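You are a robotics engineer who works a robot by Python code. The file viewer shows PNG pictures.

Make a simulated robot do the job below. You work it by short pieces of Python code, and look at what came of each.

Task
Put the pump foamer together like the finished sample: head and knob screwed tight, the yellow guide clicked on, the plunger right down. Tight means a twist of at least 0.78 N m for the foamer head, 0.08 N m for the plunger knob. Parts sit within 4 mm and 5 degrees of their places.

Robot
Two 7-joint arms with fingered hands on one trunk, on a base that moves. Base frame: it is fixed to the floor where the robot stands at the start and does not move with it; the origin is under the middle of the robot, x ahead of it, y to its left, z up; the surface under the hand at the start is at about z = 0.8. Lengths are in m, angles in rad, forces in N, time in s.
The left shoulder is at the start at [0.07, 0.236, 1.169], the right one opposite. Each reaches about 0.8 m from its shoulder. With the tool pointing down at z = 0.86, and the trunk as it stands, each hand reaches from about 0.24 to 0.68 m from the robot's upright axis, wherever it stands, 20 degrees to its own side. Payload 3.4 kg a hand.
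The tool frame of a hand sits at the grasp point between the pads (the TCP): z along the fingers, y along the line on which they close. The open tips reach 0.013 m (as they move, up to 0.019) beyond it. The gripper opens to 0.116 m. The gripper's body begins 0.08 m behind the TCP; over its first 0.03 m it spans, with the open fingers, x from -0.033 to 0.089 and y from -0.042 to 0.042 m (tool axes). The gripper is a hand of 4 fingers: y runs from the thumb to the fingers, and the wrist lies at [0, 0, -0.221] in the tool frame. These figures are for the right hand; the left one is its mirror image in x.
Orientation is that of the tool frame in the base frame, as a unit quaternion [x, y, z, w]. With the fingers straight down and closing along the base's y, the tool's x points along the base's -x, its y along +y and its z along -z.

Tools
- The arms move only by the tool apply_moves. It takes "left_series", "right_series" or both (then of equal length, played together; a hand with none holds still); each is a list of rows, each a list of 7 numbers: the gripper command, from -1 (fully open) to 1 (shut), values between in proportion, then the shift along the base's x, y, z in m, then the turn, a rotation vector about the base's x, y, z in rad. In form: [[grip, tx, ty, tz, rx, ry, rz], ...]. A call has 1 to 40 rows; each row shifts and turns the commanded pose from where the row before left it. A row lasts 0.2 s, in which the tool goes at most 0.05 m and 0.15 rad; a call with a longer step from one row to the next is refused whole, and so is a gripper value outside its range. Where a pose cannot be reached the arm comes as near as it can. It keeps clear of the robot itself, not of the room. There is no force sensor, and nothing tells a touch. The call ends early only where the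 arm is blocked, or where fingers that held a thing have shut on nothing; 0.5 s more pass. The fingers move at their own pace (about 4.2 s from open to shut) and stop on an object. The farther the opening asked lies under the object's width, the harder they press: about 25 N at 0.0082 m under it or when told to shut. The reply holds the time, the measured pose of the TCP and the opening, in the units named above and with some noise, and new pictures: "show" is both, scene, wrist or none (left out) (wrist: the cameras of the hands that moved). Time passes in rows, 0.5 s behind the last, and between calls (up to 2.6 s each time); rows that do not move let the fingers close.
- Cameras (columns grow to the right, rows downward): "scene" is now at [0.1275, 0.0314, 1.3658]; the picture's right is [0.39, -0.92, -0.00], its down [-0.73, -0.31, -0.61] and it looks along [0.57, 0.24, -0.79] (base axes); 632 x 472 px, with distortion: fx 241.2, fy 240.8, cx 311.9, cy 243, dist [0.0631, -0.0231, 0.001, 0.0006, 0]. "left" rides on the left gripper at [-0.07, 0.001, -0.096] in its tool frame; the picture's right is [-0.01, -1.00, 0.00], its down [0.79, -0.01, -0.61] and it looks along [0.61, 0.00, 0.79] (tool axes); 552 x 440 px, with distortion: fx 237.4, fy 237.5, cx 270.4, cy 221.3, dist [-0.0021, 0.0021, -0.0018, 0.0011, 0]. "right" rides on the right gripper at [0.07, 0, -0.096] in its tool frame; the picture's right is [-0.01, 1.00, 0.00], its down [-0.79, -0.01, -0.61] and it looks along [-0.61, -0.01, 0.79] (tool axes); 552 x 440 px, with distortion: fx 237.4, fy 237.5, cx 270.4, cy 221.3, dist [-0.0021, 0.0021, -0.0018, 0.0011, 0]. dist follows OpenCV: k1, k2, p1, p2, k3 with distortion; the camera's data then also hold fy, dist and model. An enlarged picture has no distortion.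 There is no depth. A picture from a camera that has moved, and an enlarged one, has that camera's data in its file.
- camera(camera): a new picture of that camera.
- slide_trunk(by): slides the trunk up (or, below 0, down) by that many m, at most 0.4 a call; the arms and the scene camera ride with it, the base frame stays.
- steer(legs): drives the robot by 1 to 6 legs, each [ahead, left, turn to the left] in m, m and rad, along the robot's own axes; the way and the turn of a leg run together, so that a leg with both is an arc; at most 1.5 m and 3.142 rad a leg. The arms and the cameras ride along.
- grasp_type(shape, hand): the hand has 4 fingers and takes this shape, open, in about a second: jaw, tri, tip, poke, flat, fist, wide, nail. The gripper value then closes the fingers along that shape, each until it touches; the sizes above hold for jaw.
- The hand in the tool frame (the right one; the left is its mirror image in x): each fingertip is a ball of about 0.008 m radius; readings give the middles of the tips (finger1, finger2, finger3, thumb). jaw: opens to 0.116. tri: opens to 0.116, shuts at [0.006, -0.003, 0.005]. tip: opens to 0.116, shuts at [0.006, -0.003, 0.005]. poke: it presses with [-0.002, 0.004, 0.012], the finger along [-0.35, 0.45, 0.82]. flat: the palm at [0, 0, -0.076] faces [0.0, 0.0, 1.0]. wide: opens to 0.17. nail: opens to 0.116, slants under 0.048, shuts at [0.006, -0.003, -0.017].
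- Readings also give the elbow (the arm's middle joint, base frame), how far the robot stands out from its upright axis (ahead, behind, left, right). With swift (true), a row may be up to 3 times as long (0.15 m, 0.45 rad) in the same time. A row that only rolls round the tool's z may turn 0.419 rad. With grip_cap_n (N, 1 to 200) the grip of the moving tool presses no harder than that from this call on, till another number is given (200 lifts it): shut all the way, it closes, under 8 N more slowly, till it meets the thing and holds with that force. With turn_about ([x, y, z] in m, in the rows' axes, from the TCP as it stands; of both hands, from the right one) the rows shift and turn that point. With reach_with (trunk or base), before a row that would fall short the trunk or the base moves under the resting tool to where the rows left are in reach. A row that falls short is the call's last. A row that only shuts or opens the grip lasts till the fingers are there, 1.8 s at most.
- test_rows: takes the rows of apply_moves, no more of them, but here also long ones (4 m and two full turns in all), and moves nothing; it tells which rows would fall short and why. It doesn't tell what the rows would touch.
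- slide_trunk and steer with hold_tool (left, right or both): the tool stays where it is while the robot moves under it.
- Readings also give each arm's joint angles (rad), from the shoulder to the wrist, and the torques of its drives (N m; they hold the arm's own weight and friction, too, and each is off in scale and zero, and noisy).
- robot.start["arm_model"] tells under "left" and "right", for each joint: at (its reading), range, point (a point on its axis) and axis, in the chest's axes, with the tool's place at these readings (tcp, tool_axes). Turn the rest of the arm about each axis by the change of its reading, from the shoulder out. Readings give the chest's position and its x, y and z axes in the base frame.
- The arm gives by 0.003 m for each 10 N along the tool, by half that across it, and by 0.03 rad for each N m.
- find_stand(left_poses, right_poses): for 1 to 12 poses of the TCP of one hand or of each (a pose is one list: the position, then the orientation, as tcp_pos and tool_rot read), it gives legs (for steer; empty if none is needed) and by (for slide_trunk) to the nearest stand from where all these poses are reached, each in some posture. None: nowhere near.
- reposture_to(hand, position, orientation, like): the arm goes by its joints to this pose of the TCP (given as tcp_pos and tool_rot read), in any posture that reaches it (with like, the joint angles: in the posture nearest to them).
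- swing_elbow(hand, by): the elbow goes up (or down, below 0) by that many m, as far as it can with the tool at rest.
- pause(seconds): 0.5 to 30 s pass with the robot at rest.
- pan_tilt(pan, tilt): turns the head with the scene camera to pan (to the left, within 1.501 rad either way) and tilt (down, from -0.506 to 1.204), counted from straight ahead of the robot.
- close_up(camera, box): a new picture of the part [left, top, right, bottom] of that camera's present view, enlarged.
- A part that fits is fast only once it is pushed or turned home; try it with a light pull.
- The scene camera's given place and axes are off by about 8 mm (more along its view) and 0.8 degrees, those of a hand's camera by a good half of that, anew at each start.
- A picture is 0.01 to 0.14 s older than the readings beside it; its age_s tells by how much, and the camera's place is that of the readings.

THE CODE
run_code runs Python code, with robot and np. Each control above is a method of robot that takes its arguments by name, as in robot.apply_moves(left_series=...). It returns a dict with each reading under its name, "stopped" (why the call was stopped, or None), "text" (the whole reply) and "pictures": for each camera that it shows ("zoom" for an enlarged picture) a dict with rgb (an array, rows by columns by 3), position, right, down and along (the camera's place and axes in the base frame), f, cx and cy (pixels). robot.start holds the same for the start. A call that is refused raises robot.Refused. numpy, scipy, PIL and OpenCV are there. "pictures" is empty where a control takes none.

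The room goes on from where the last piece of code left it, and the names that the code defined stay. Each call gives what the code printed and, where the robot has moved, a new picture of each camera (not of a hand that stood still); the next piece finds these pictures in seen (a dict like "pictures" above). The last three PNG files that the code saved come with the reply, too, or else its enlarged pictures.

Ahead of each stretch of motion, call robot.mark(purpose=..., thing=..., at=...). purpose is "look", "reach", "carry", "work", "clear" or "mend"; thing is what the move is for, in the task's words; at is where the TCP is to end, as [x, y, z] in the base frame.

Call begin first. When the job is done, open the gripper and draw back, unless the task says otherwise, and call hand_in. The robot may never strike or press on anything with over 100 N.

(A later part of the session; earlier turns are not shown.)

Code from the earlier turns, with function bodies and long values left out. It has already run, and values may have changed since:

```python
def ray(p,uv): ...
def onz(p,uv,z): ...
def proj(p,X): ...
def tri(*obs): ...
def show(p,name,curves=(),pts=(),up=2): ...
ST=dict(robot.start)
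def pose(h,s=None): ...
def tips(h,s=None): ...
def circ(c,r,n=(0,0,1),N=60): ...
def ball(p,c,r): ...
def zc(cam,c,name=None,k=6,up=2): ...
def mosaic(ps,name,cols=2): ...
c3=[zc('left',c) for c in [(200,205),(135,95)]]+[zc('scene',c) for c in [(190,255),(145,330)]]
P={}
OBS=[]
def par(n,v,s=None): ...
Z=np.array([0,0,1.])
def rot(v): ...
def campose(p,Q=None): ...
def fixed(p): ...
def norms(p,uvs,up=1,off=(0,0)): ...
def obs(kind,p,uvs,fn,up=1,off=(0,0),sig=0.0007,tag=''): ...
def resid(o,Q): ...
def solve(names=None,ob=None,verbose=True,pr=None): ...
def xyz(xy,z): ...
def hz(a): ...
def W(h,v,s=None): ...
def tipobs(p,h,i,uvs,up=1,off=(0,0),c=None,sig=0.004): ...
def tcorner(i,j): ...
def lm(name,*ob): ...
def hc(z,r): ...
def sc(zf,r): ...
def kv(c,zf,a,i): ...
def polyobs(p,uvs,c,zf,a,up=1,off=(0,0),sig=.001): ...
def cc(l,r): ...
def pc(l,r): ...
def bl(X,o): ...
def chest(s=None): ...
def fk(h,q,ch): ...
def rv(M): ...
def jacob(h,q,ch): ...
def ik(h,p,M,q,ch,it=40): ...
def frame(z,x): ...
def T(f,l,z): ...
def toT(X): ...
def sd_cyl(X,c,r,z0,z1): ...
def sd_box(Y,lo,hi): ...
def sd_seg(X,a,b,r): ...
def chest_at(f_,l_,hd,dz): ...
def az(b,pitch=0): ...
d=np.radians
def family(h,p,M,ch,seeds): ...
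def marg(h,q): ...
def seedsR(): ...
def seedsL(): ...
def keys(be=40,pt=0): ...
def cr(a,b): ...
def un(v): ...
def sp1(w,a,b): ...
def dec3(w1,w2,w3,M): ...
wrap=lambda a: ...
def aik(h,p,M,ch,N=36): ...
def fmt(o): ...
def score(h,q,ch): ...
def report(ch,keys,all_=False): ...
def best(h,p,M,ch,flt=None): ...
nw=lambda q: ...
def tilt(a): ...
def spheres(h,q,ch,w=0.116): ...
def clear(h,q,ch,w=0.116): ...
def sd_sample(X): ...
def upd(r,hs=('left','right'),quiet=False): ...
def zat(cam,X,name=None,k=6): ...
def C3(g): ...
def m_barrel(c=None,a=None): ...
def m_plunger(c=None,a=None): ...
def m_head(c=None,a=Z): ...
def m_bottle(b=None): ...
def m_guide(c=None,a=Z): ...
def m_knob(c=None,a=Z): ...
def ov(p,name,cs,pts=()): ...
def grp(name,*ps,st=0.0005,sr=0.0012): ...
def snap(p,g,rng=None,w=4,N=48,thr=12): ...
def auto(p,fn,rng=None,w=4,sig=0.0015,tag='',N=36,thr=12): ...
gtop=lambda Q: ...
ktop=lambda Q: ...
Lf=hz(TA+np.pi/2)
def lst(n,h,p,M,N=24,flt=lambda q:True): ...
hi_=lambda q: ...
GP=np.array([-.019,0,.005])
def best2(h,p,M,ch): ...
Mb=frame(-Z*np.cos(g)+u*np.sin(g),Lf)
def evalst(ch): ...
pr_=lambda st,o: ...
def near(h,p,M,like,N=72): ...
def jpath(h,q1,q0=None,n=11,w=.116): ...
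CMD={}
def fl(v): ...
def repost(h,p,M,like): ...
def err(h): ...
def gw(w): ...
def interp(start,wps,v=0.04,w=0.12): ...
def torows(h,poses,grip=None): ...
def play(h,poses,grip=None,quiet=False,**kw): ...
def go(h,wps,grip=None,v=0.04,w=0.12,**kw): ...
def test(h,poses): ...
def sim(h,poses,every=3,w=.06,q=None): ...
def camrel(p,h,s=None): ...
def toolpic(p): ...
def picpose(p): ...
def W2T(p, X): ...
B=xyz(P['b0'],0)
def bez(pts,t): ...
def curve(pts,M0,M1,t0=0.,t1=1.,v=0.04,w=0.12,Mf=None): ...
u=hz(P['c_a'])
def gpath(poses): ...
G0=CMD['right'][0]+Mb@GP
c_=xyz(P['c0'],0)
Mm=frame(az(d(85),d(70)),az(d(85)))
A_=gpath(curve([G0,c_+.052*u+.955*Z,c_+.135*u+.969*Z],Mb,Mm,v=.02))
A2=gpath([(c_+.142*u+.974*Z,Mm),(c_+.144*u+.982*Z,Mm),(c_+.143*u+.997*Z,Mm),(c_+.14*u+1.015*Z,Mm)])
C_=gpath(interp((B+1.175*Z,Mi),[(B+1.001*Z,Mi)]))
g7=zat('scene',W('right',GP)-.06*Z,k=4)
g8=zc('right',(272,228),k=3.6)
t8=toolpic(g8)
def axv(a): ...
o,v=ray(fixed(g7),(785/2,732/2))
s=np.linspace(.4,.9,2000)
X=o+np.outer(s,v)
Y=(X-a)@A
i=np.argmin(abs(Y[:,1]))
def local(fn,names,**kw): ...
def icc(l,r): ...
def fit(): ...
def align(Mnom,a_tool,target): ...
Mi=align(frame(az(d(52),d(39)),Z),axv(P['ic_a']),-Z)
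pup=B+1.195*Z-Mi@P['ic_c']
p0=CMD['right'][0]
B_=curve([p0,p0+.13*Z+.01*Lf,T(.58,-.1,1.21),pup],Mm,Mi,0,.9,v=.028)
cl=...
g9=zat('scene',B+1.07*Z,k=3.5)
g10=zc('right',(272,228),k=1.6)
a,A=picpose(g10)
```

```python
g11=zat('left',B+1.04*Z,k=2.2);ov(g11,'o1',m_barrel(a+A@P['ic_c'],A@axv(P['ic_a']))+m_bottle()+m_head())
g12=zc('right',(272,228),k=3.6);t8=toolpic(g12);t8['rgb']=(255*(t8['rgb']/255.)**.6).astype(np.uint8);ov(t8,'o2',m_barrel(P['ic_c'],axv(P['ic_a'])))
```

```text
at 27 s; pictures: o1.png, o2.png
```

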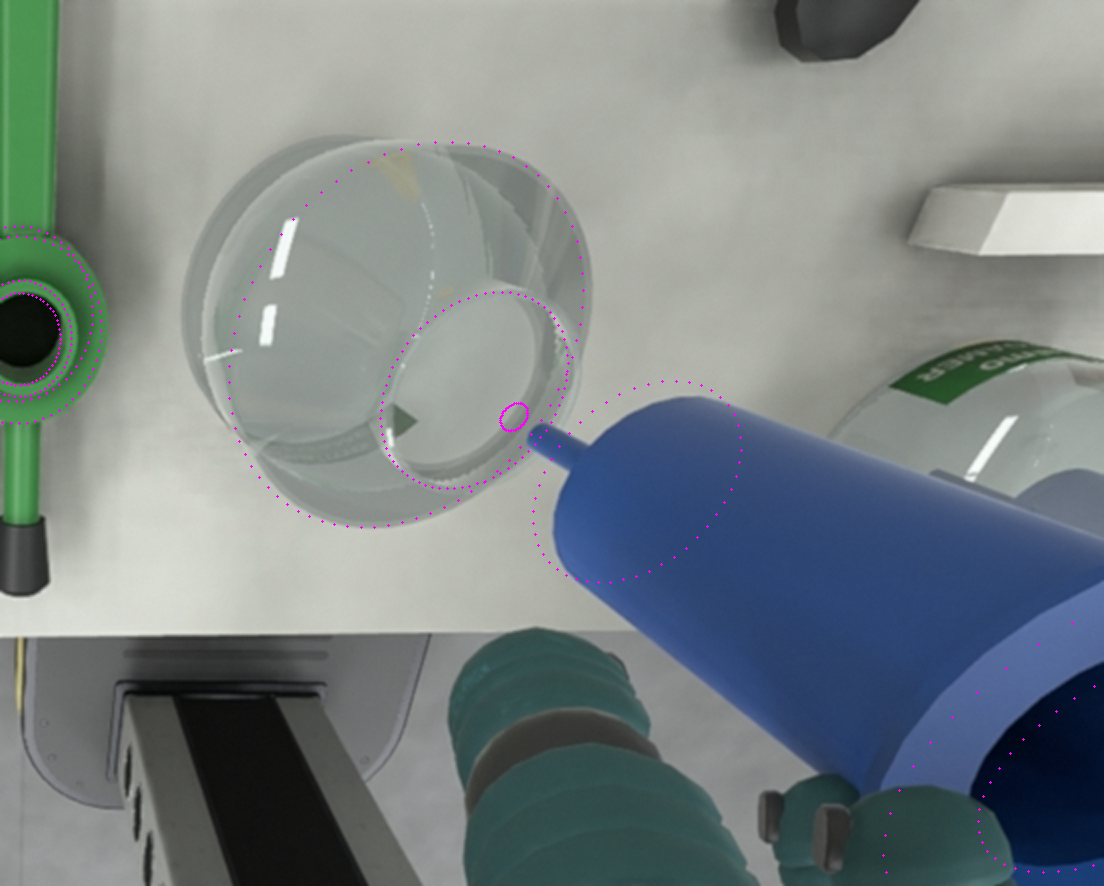

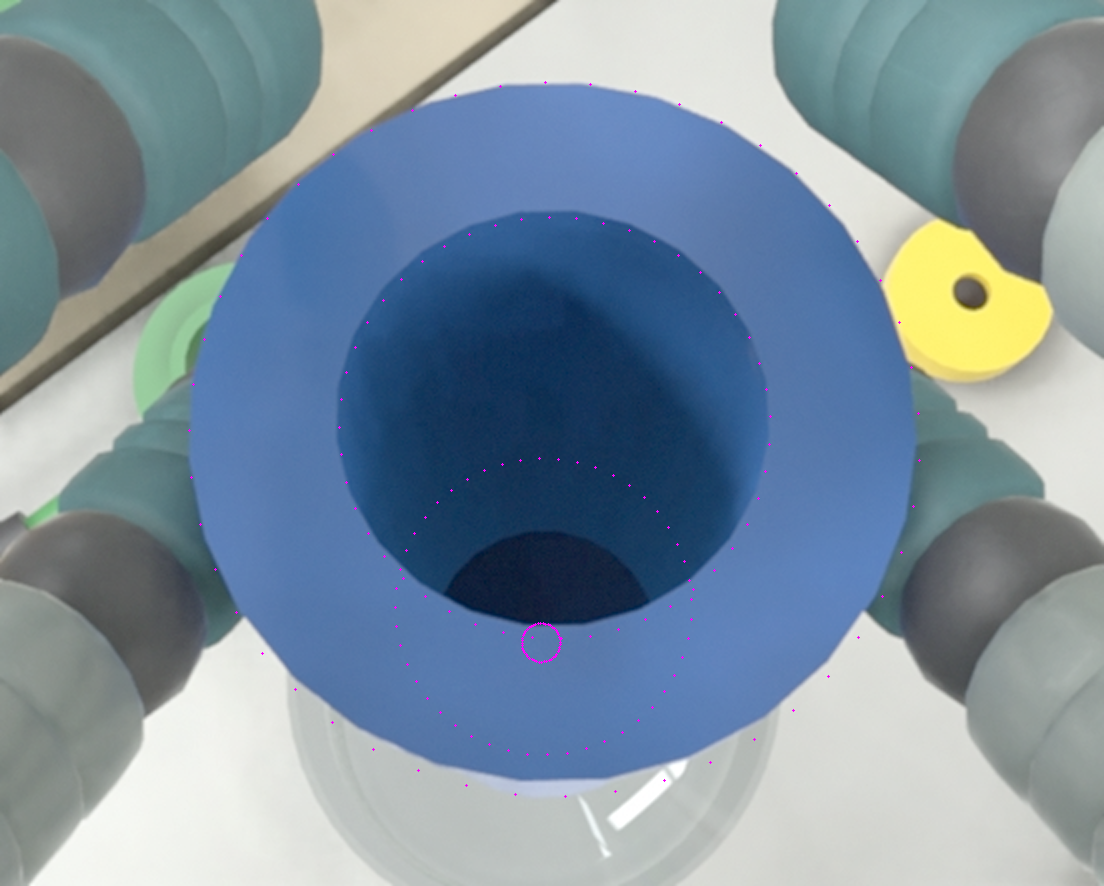

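```python
def upv(t): return un([t[0],t[1],1.])
rim=lambda Q:(xyz(Q['b0'],Q['zt']+Q['b_h']),Z,Q['b_rm']); bsh=lambda Q:(xyz(Q['b0'],Q['zt']+Q['b_sh']),Z,Q['b_R'])
grp('vS2',g9,st=.0005,sr=.001);grp('vL2',g11,st=.0015,sr=.003);grp('vR4',g10,g12,st=.002,sr=.004)
par('w1_c',B+1.195*Z);par('w1_t',[0.02,0.04]);par('c_D',.115)
def wc(l,r): return lambda Q:(Q['w1_c']-(Q[l] if l else 0)*upv(Q['w1_t']),upv(Q['w1_t']),Q[r])
obs('circ',g12,[(337,420),(375,298),(470,225),(553,210),(680,249),(768,420),(735,535),(640,609),(553,625),(420,577)],wc(None,'c_ri'),2,sig=.001,tag='w1')
obs('circ',g12,[(190,430),(250,238),(365,133),(550,83),(735,130),(850,235),(916,430),(865,610),(755,722),(555,780),(360,727),(245,617)],wc(None,'c_Rf'),2,sig=.001,tag='w1')
obs('circ',g12,[(446,592),(470,558),(505,538),(547,531),(590,540),(625,564),(648,598)],wc('c_D','c_ri'),2,sig=.001,tag='w1')
obs('cyl',g9,[(560,310),(568,470),(731,300),(724,470)],wc('c_Lb','c_R'),2,sig=.001,tag='w1')
obs('circ',g9,[(580,509),(610,528),(648,535),(685,527),(712,508)],wc('c_Lb','c_R'),2,sig=.001,tag='w1')
obs('circ',g9,[(637,617),(647,627),(658,617)],wc('c_L','c_rd'),2,sig=.001,tag='w1')
obs('circ',g9,[(525,97),(521,125),(535,157),(550,172)],wc(None,'c_Rf'),2,sig=.0015,tag='w1')
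obs('circ',g9,[(590,80),(571,110),(585,140),(620,155)],wc(None,'c_ri'),2,sig=.001,tag='w1')
obs('cyl',g11,[(740,404),(920,470),(1090,533),(590,588),(700,675),(820,768)],wc('c_Lb','c_R'),2,sig=.0015,tag='w1')
obs('circ',g11,[(553,525),(566,478),(600,435),(650,405),(695,396)],wc('c_Lb','c_R'),2,sig=.0015,tag='w1')
obs('circ',g11,[(527,440),(532,428),(545,423)],wc('c_L','c_rd'),2,sig=.0015,tag='w1')
obs('circ',g11,[(973,790),(993,742),(1040,695),(1098,664)],wc(None,'c_ri'),2,sig=.0015,tag='w1')
obs('circ',g11,[(480,146),(555,183),(588,245),(591,310),(430,518),(370,528),(300,505)],bsh,2,sig=.0015,tag='bsh')
obs('circ',g11,[(390,437),(405,355),(505,289),(574,355),(530,452),(445,488)],rim,2,sig=.002,tag='rim')
auto(g11,hc('h_top','h_ri'),[(-80,80)],w=3,sig=.002,tag='hri',N=24)
auto(g9,hc('h_top','h_ri'),w=2,tag='hri',N=16);auto(g9,gtop,[(0,100)],w=3,tag='g',N=24)
obs('circ',g9,[(546,635),(628,568),(708,635),(628,706)],rim,2,sig=.001,tag='rim')
obs('circ',g9,[(458,740),(485,665),(765,665),(789,740)],bsh,2,sig=.001,tag='bsh')
obs('circ',g10,[(437,565),(465,625),(545,660),(620,628),(652,570)],bsh,2,sig=.002,tag='bsh')
obs('pt',g12,(970,292),lambda Q:gtop(Q)[0],2,sig=.001,tag='g');obs('pt',g10,(696,141),tcorner(0,1),2,sig=.002,tag='BL');obs('pt',g10,(242,174),lambda Q:Q['l_g1'],2,sig=.0015,tag='g1')
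solve(pr=['zt','w1','b0','h0','right','left','scene','vS2','vL2','vR4','c_D'])
B=xyz(P['b0'],0);zt=P['zt']
```

```text
hri 10; hri 16; g 6; scene_t [ 0.0042  0.0009 -0.0058] +- [0.0011 0.001  0.0011]
scene_r [ 0.004   0.0056 -0.0068] +- [0.0012 0.0013 0.0013]
left_t [0.0079 0.0019 0.0024] +- [0.0004 0.0004 0.0004]
left_r [0.0026 0.0053 0.0014] +- [0.0024 0.0025 0.0018]
right_t [-0.0015  0.003  -0.0051] +- [0.0004 0.0004 0.0005]
right_r [-0.0005  0.0041  0.0058] +- [0.002  0.0022 0.0017]
zt 0.801 +- [0.0011]
h0 [0.4098 0.3233] +- [0.0009 0.0009]
b0 [0.4514 0.2094] +- [0.0008 0.0008]
vS2_t [ 0.     -0.0001  0.    ] +- [0.0004 0.0004 0.0004]
vS2_r [-0.0001  0.0001 -0.0001] +- [0.0007 0.0007 0.0009]
vL2_t [-0.0007  0.0006 -0.0001] +- [0.001  0.0011 0.001 ]
vL2_r [ 0.0009  0.0001 -0.0003] +- [0.0024 0.0023 0.0026]
vR4_t [-0.0002  0.0005 -0.0007] +- [0.0009 0.001  0.0009]
vR4_r [-0.002  -0.0011  0.0006] +- [0.0024 0.0025 0.0025]
w1_c [0.4518 0.2101 1.1936] +- [0.0008 0.0009 0.0009]
w1_t [0.0181 0.0581] +- [0.0022 0.0024]
c_D 0.115 +- [0.0013]
rms 0.5970531948003329 bad: []
at 27 s; pictures: none, as the robot has not moved
```

```python
def correct(h,c,ax,ct,axt=Z):
    # pose of the hand that brings held point c / axis ax (world) to ct / axt
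    p,M=CMD[h];D=align(np.eye(3),ax,axt);return ct+D@(p-c),D@M
pi_,Mi=correct('right',P['w1_c'],upv(P['w1_t']),B+1.122*Z)
go('right',[(pi_,Mi)],v=.02)
g9=zat('scene',B+1.04*Z,k=5);g11=zat('left',B+1.03*Z,k=3)
ov(g9,'o1',m_barrel(B+1.122*Z,-Z)+m_bottle());g11['grp']='vL2';ov(g11,'o2',m_barrel(B+1.122*Z,-Z)+m_bottle())
```

```text
! right joints allow a turn about the tool's z of [4.363, -4.014]
t 28.0 right p [0.4538 0.2181 1.1243] T [0.4971 0.0802 1.1243] z [ 0.302  0.75  -0.588] x [0.211 0.549 0.808] w 0.0307 
   q [2.135, 0.295, -1.892, 2.197, -2.26, 0.735, -0.084] elbT [ 0.396 -0.346  1.368] tau [9.84, 2.31, 5.06, -1.9, -0.69, -0.04, -0.04]
  err right [0.0002 0.0009 0.0005] [-0.0032 -0.0002 -0.0018] chest z 1.2288
  clr sam 0.154 tab 0.325 roo 0.257 bot 0.143 bod 0.091
at 28 s; pictures: scene, right, o1.png, o2.png
```

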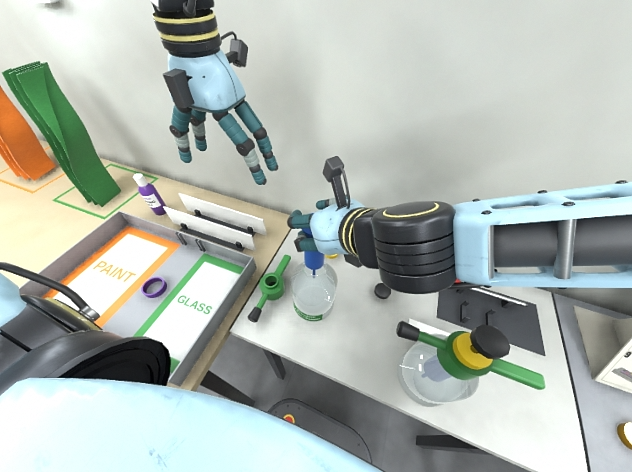

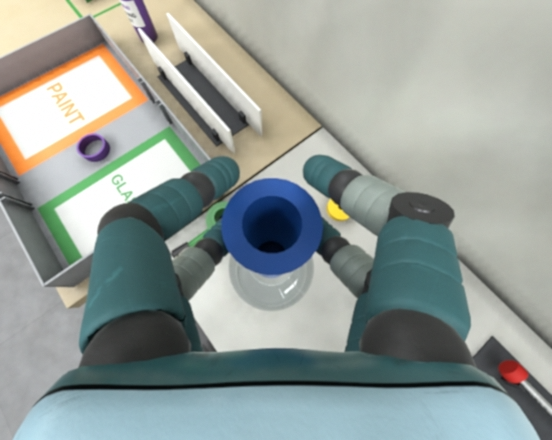

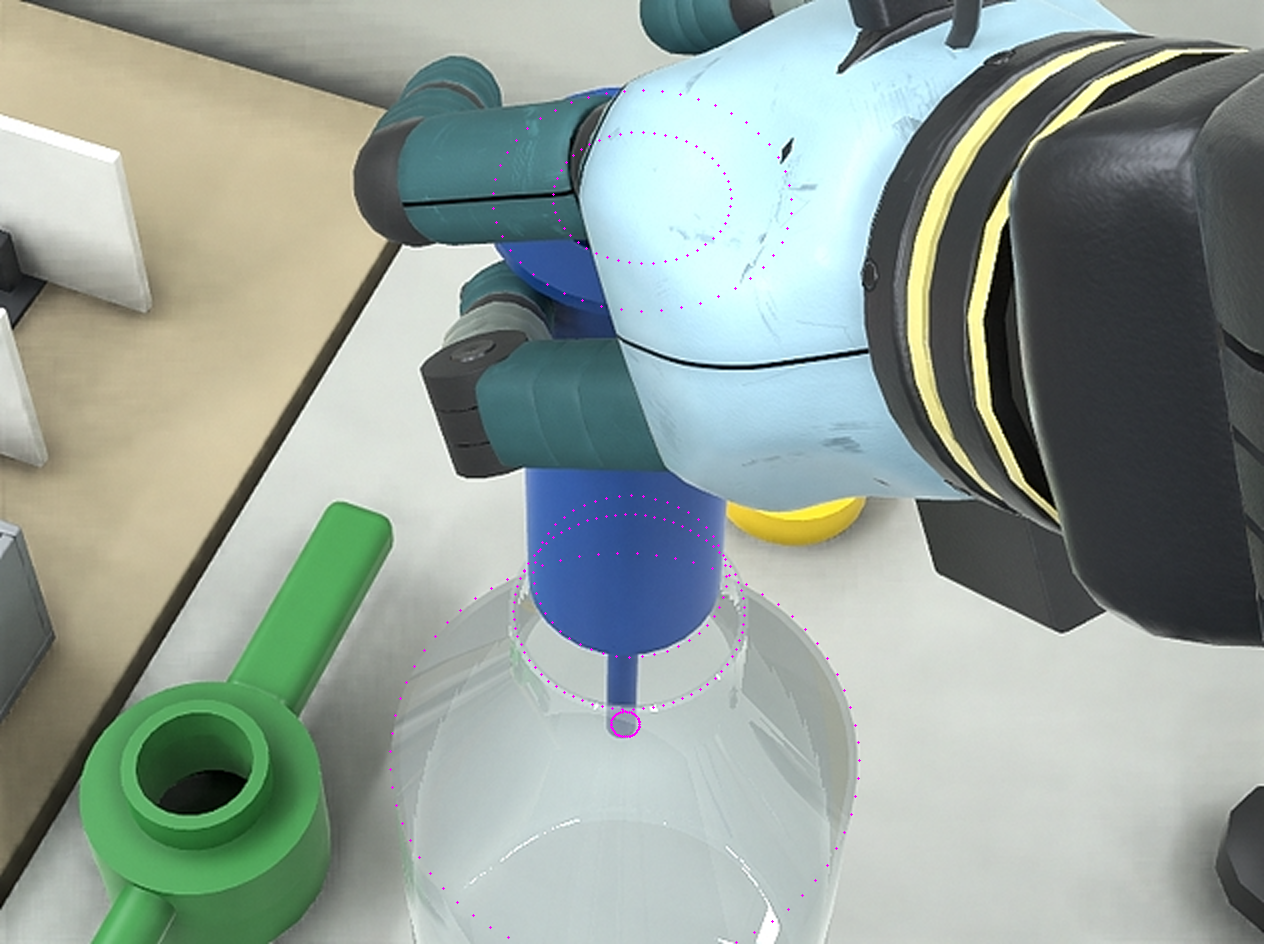

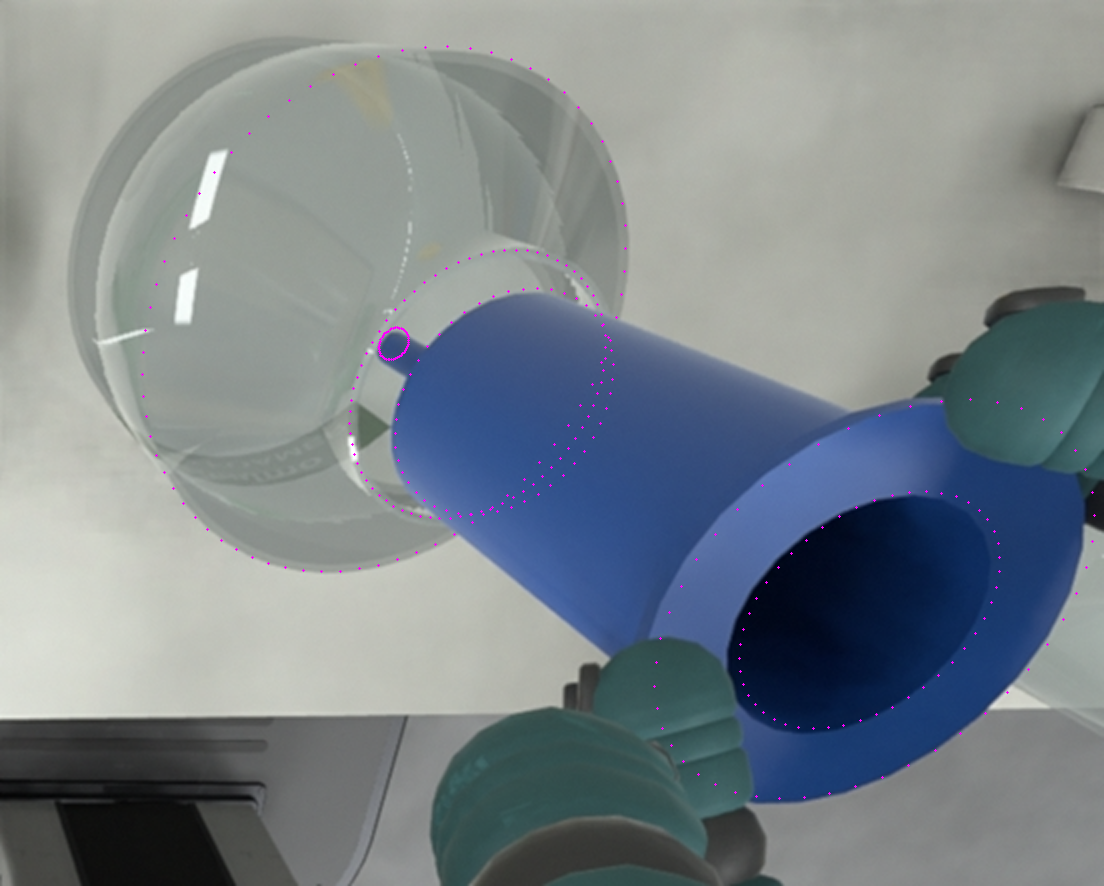

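```python
pin=pi_-(1.122-1.0195)*Z+np.array([0,-.0005,0])
pth=interp(CMD['right'],[(pi_-.02*Z+[0,-.0005,0],Mi,.01),(pin+.01*Z,Mi,.02),(pin,Mi,.005)])
qe=sim('right',pth,2,w=.03);test('right',pth)
if qe[4]>-2.8:
    play('right',pth)
    g9=zat('scene',B+.99*Z,k=5);g11=zat('left',B+.99*Z,k=3.5)
    ov(g9,'o1',m_barrel(B+1.0195*Z,-Z)+m_bottle());g11['grp']='vL2';ov(g11,'o2',m_barrel(B+1.0195*Z,-Z)+m_bottle())
```

```text
0  [0.497 0.079 1.117] [ 2.11  0.3  -1.9   2.2  -2.3   0.74 -0.07] elb [ 0.4  -0.34  1.36] sam 0.149 tab 0.318 roo 0.257 bot 0.136 bod 0.094
2  [0.497 0.079 1.104] [ 2.07  0.29 -1.92  2.2  -2.36  0.75 -0.04] elb [ 0.41 -0.34  1.35] sam 0.139 tab 0.304 roo 0.257 bot 0.124 bod 0.099
4  [0.497 0.079 1.068] [ 1.97  0.26 -1.97  2.2  -2.52  0.78  0.02] elb [ 0.42 -0.34  1.32] sam 0.115 tab 0.268 roo 0.248 bot 0.092 bod 0.101
6  [0.497 0.079 1.031] [ 1.86  0.24 -2.01  2.17 -2.66  0.81  0.06] elb [ 0.43 -0.33  1.3 ] sam 0.084 tab 0.232 roo 0.224 bot 0.063 bod 0.101
8  [0.497 0.079 1.021] [ 1.83  0.24 -2.03  2.16 -2.7   0.81  0.07] elb [ 0.43 -0.33  1.29] sam 0.076 tab 0.222 roo 0.218 bot 0.055 bod 0.101
every row is in reach
right fingertips at the last pose, as now bent (base frame): [[0.481, 0.222, 1.034], [0.474, 0.201, 1.003], [0.428, 0.219, 1.003], [0.438, 0.238, 1.034]]
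! right joints allow a turn about the tool's z of [4.189, -3.665]
t 30.3 right p [0.4523 0.2161 1.0204] T [0.4951 0.0787 1.0204] z [ 0.3    0.749 -0.591] x [0.212 0.551 0.807] w 0.0307 
   q [1.834, 0.237, -2.026, 2.168, -2.691, 0.819, 0.068] elbT [ 0.429 -0.33   1.288] tau [10.62, 1.74, 5.49, -0.51, -0.75, 0.01, -0.12]
  err right [-0.0013 -0.0006 -0.0009] [-0.0055  0.0015 -0.0009] chest z 1.2291
  clr sam 0.077 tab 0.222 roo 0.218 bot 0.056 bod 0.100
at 30 s; pictures: scene, right, o1.png, o2.png
```

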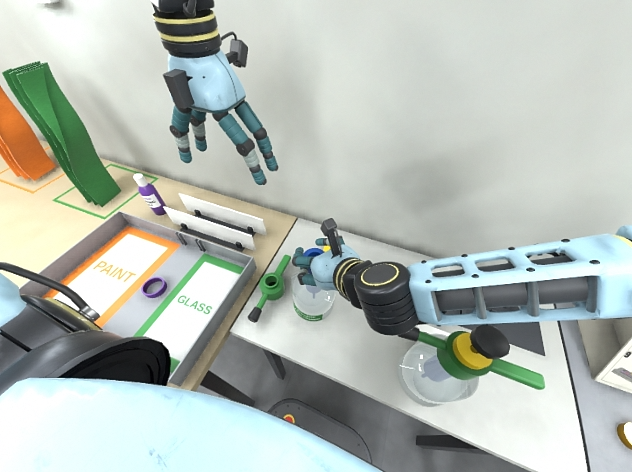

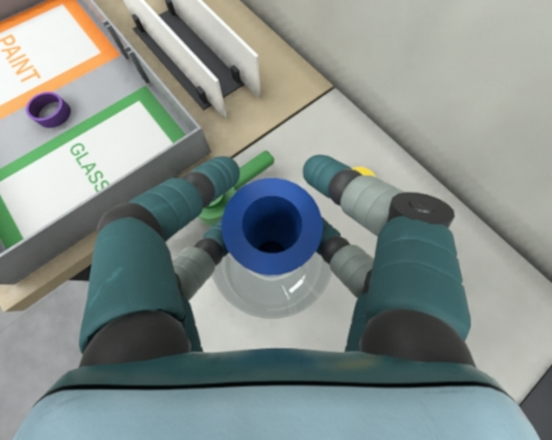

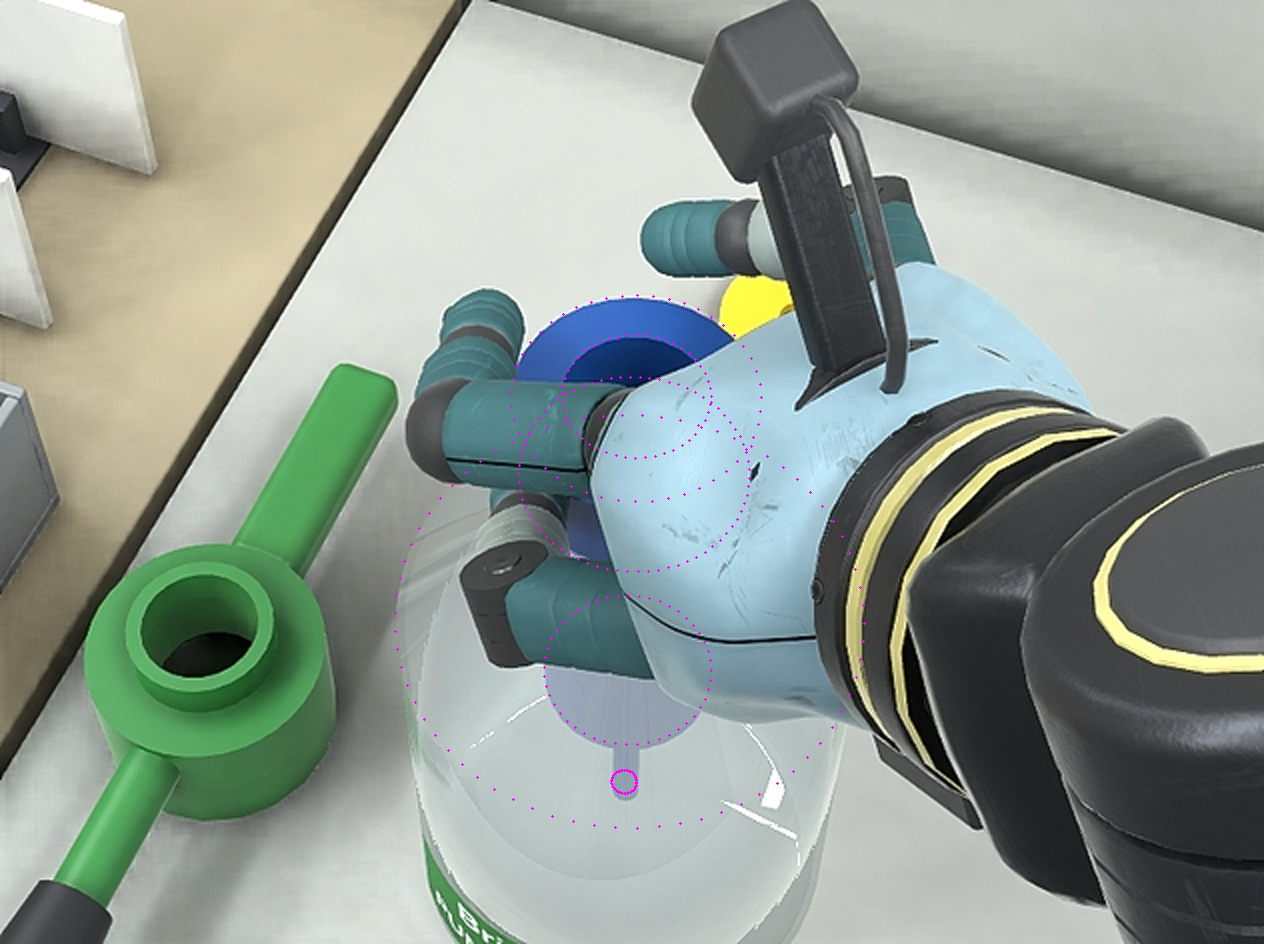

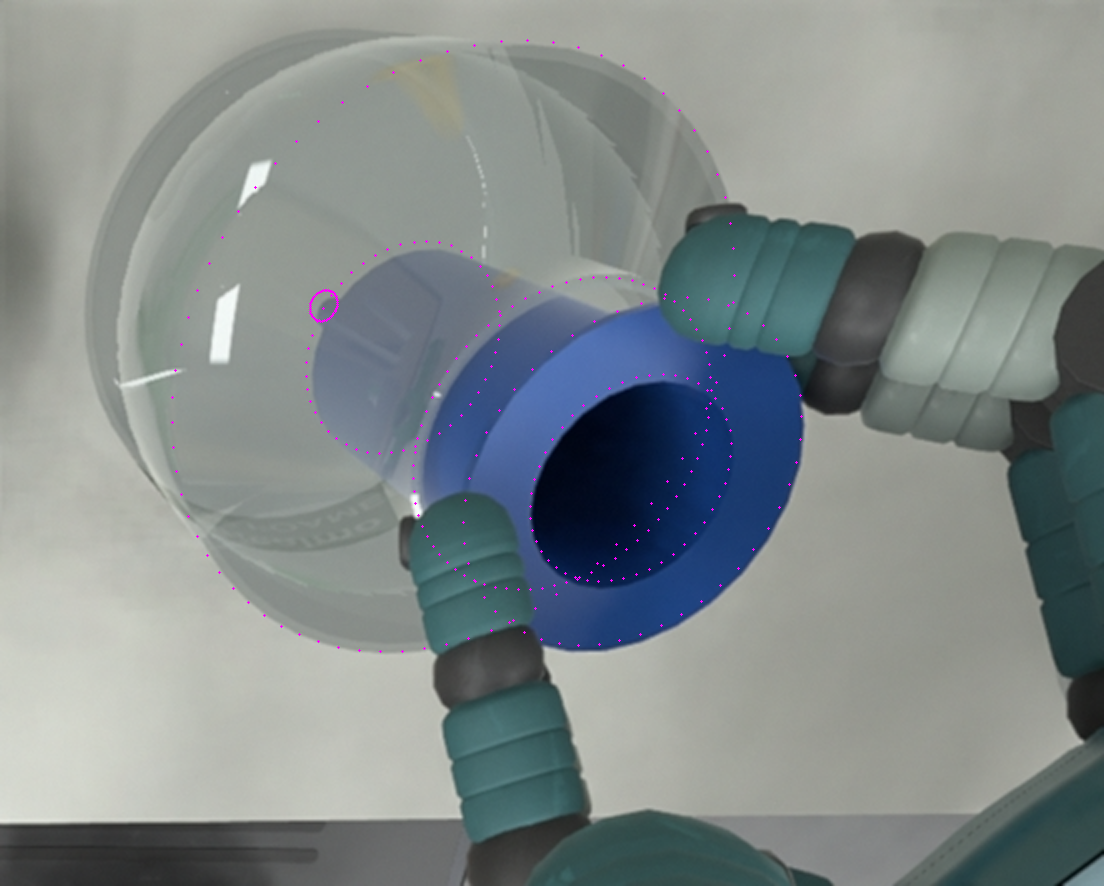

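```python
Mw=frame(az(d(70),d(52)),Z);pw=T(.47,-.085,1.13)
robot.mark(purpose='clear',thing='blue pump barrel',at=fl(pw))
ws=[.035,.039,.043,.047,.051,.055,.062,.07,.08];dzs=[0,0,.0005,.001,.002,.003,.0035,.003,.002]
pth=[(pin-z*Z,Mi) for z in dzs]
back=curve([pth[-1][0],pin+.08*Z-.03*az(d(52)),pw],Mi,Mw,.1,1,v=.03)
sim('right',pth+back,4)
play('right',pth+back,[gw(w) for w in ws]+[gw(.085)])
g9=zat('scene',B+.97*Z,k=6);g11=zat('left',B+.99*Z,k=4)
fl_=B+(zt+P['b_h']+.003)*Z
ov(g9,'o1',m_barrel(fl_,-Z)+m_bottle()[:1]);g11['grp']='vL2';ov(g11,'o2',m_barrel(fl_,-Z)+m_bottle()[:1])
```

```text
0  [0.497 0.079 1.021] [ 1.83  0.24 -2.03  2.16 -2.7   0.81  0.07] elb [ 0.43 -0.33  1.29] sam 0.076 tab 0.222 roo 0.210 bot 0.055 bod 0.101
4  [0.497 0.079 1.019] [ 1.82  0.24 -2.03  2.16 -2.71  0.82  0.07] elb [ 0.43 -0.33  1.29] sam 0.074 tab 0.220 roo 0.209 bot 0.053 bod 0.101
8  [0.497 0.079 1.019] [ 1.82  0.24 -2.03  2.16 -2.71  0.82  0.07] elb [ 0.43 -0.33  1.29] sam 0.074 tab 0.220 roo 0.209 bot 0.053 bod 0.101
12  [0.479 0.014 1.096] [ 2.37  0.44 -2.16  2.31 -1.99  0.4  -0.42] elb [ 0.36 -0.38  1.4 ] sam 0.104 tab 0.310 roo 0.261 bot 0.158 bod 0.098
16  [ 0.47  -0.085  1.13 ] [ 2.47  0.87 -2.19  2.35 -1.08  0.64 -1.58] elb [ 0.3  -0.48  1.37] sam 0.082 tab 0.356 roo 0.266 bot 0.245 bod 0.121
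! right joints allow a turn about the tool's z of [5.061, -1.571]
t 37.1 right p [0.4745 0.0518 1.1297] T [ 0.4697 -0.0851  1.1297] z [ 0.038  0.612 -0.79 ] x [0.05  0.789 0.613] w 0.0844 
   q [2.419, 0.89, -2.133, 2.353, -1.129, 0.674, -1.539] elbT [ 0.299 -0.491  1.363] tau [8.69, -0.82, 4.32, -1.84, -0.01, -0.54, -0.11]
  err right [-0.0003 -0.0002 -0.0003] [-0.0036  0.0007 -0.0016] chest z 1.2291
  clr sam 0.081 tab 0.356 roo 0.260 bot 0.245 bod 0.122
at 37 s; pictures: scene, right, o1.png, o2.png
```

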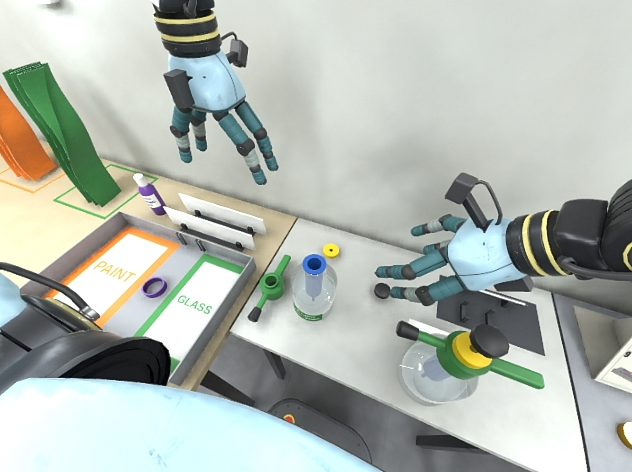

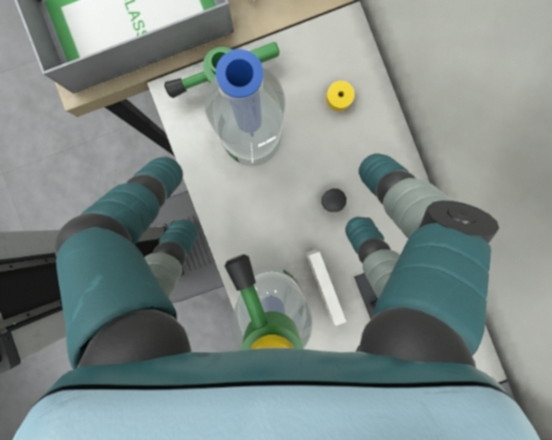

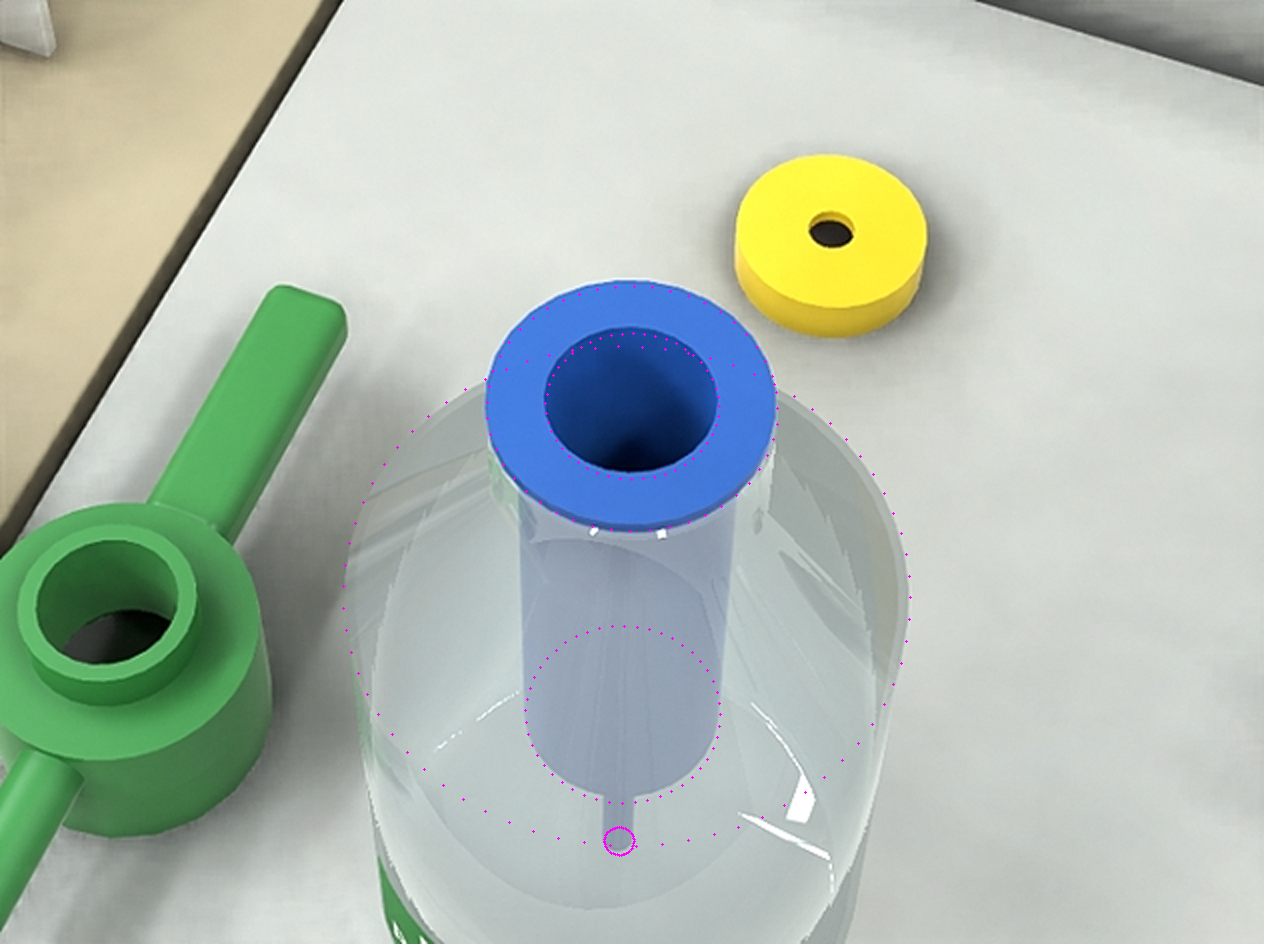

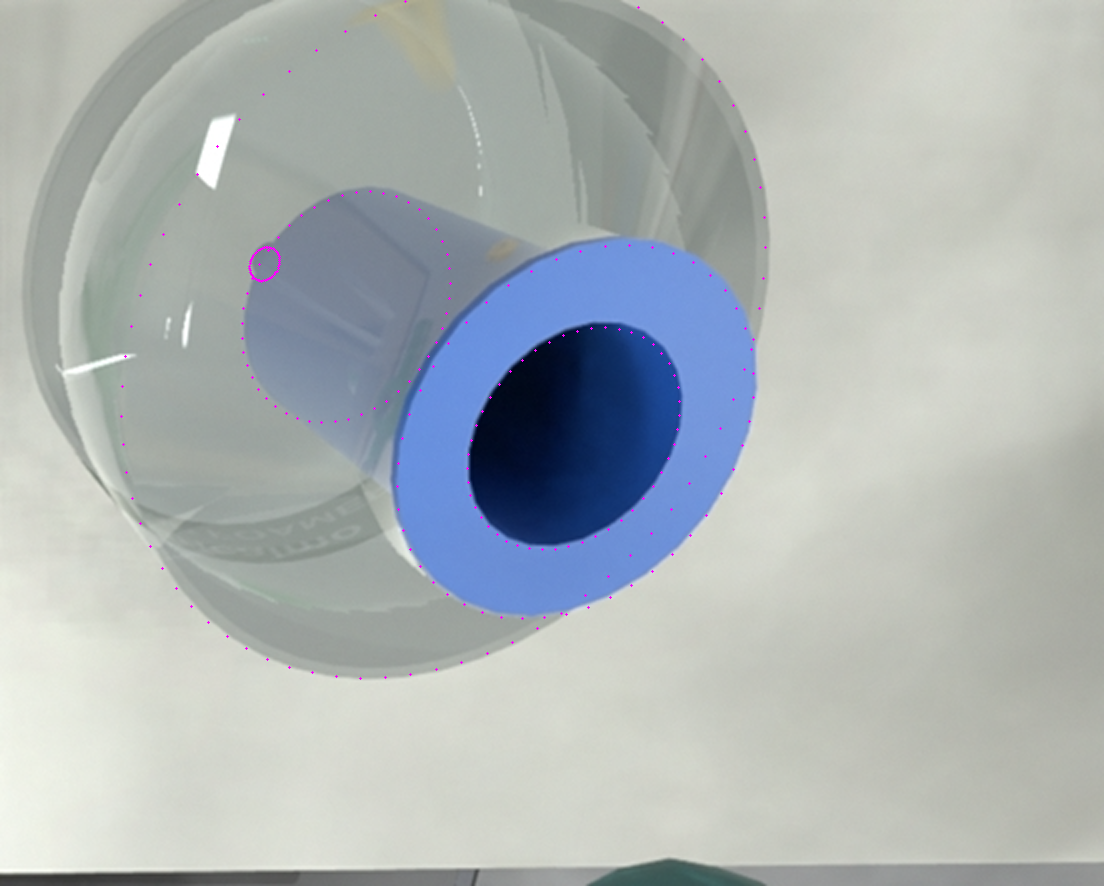

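```python
g13=zat('right',fl_,k=4);grp('vR5',g13,st=.002,sr=.004);grp('vS3',g9,st=.0005,sr=.001);grp('vL3',g11,st=.0015,sr=.003)
P['vL3_t']=P['vL2_t'].copy();P['vL3_r']=P['vL2_r'].copy()
par('fl',fl_)
fi=lambda Q:(Q['fl'],Z,Q['c_ri'])
auto(g9,fi,w=6,tag='fl',N=20);auto(g11,fi,w=6,tag='fl',N=20);auto(g13,fi,w=10,tag='fl',N=20)
auto(g9,bsh,[(150,185),(-5,30)],w=3,tag='bsh',N=48,thr=8);auto(g9,hc('h_top','h_ri'),w=2,tag='hri',N=16);auto(g9,gtop,[(0,180)],w=3,tag='g',N=24)
auto(g11,bsh,[(-130,-75),(15,45)],w=4,tag='bsh',N=48,thr=8)
g14=zat('right',T(.63,0,.82),k=2.6);g14['grp']='vR5';auto(g14,gtop,[(0,170)],w=5,tag='g',N=24);auto(g14,ktop,[(-60,100)],w=4,tag='k',N=24)
solve(pr=['zt','fl','b0','b_h','h0','vS3','vL3','vR5'])
B=xyz(P['b0'],0);zt=P['zt']
print('head T',toT(xyz(P['h0'],0)),'bottle T',toT(B),'tray corner',toT(tri((fixed(c3[2]),(513,577-472)),(fixed(c3[1]),(1083-632,30)))[0]),toT(onz(fixed(c3[0]),(548,413),.865)))
k1=zat('scene',W('right',[0,0,-.04]),'o1',k=4.5);k2=robot.camera(camera='right')['pictures']['right'];k2['cam']='right';k2['grp']='vR5';show(k2,'o2')
ov(g13,'o3',m_barrel(P['fl'],-Z)[:2]+m_head())
```

```text
fl 20; fl 20; fl 20; bsh 9; hri 16; g 12; bsh 13; g 12; k 11; zt 0.8013 +- [0.0011]
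h0 [0.4098 0.3231] +- [0.0008 0.0008]
b0 [0.4514 0.2093] +- [0.0007 0.0007]
b_h 0.1894 +- [0.0006]
vR5_t [-0.0003 -0.0008 -0.0004] +- [0.001  0.0011 0.001 ]
vR5_r [-0.0005 -0.0011  0.    ] +- [0.0025 0.0026 0.0024]
vS3_t [ 0.     -0.      0.0001] +- [0.0004 0.0004 0.0005]
vS3_r [-0.0001 -0.0001  0.0001] +- [0.0007 0.0007 0.0009]
vL3_t [-0.0002  0.0008 -0.0001] +- [0.001  0.0012 0.0012]
vL3_r [ 0.0013  0.0009 -0.0002] +- [0.0025 0.0025 0.0029]
fl [0.4522 0.2103 0.9941] +- [0.0007 0.0007 0.001 ]
rms 0.5608765446389661 bad: []
head T [0.4847 0.1934 0.    ] bottle T [0.4923 0.0724 0.    ] tray corner [0.5263 0.2708 0.8654] [0.2063 0.2692 0.865 ]
at 37 s; pictures: o1.png, o2.png, o3.png
```

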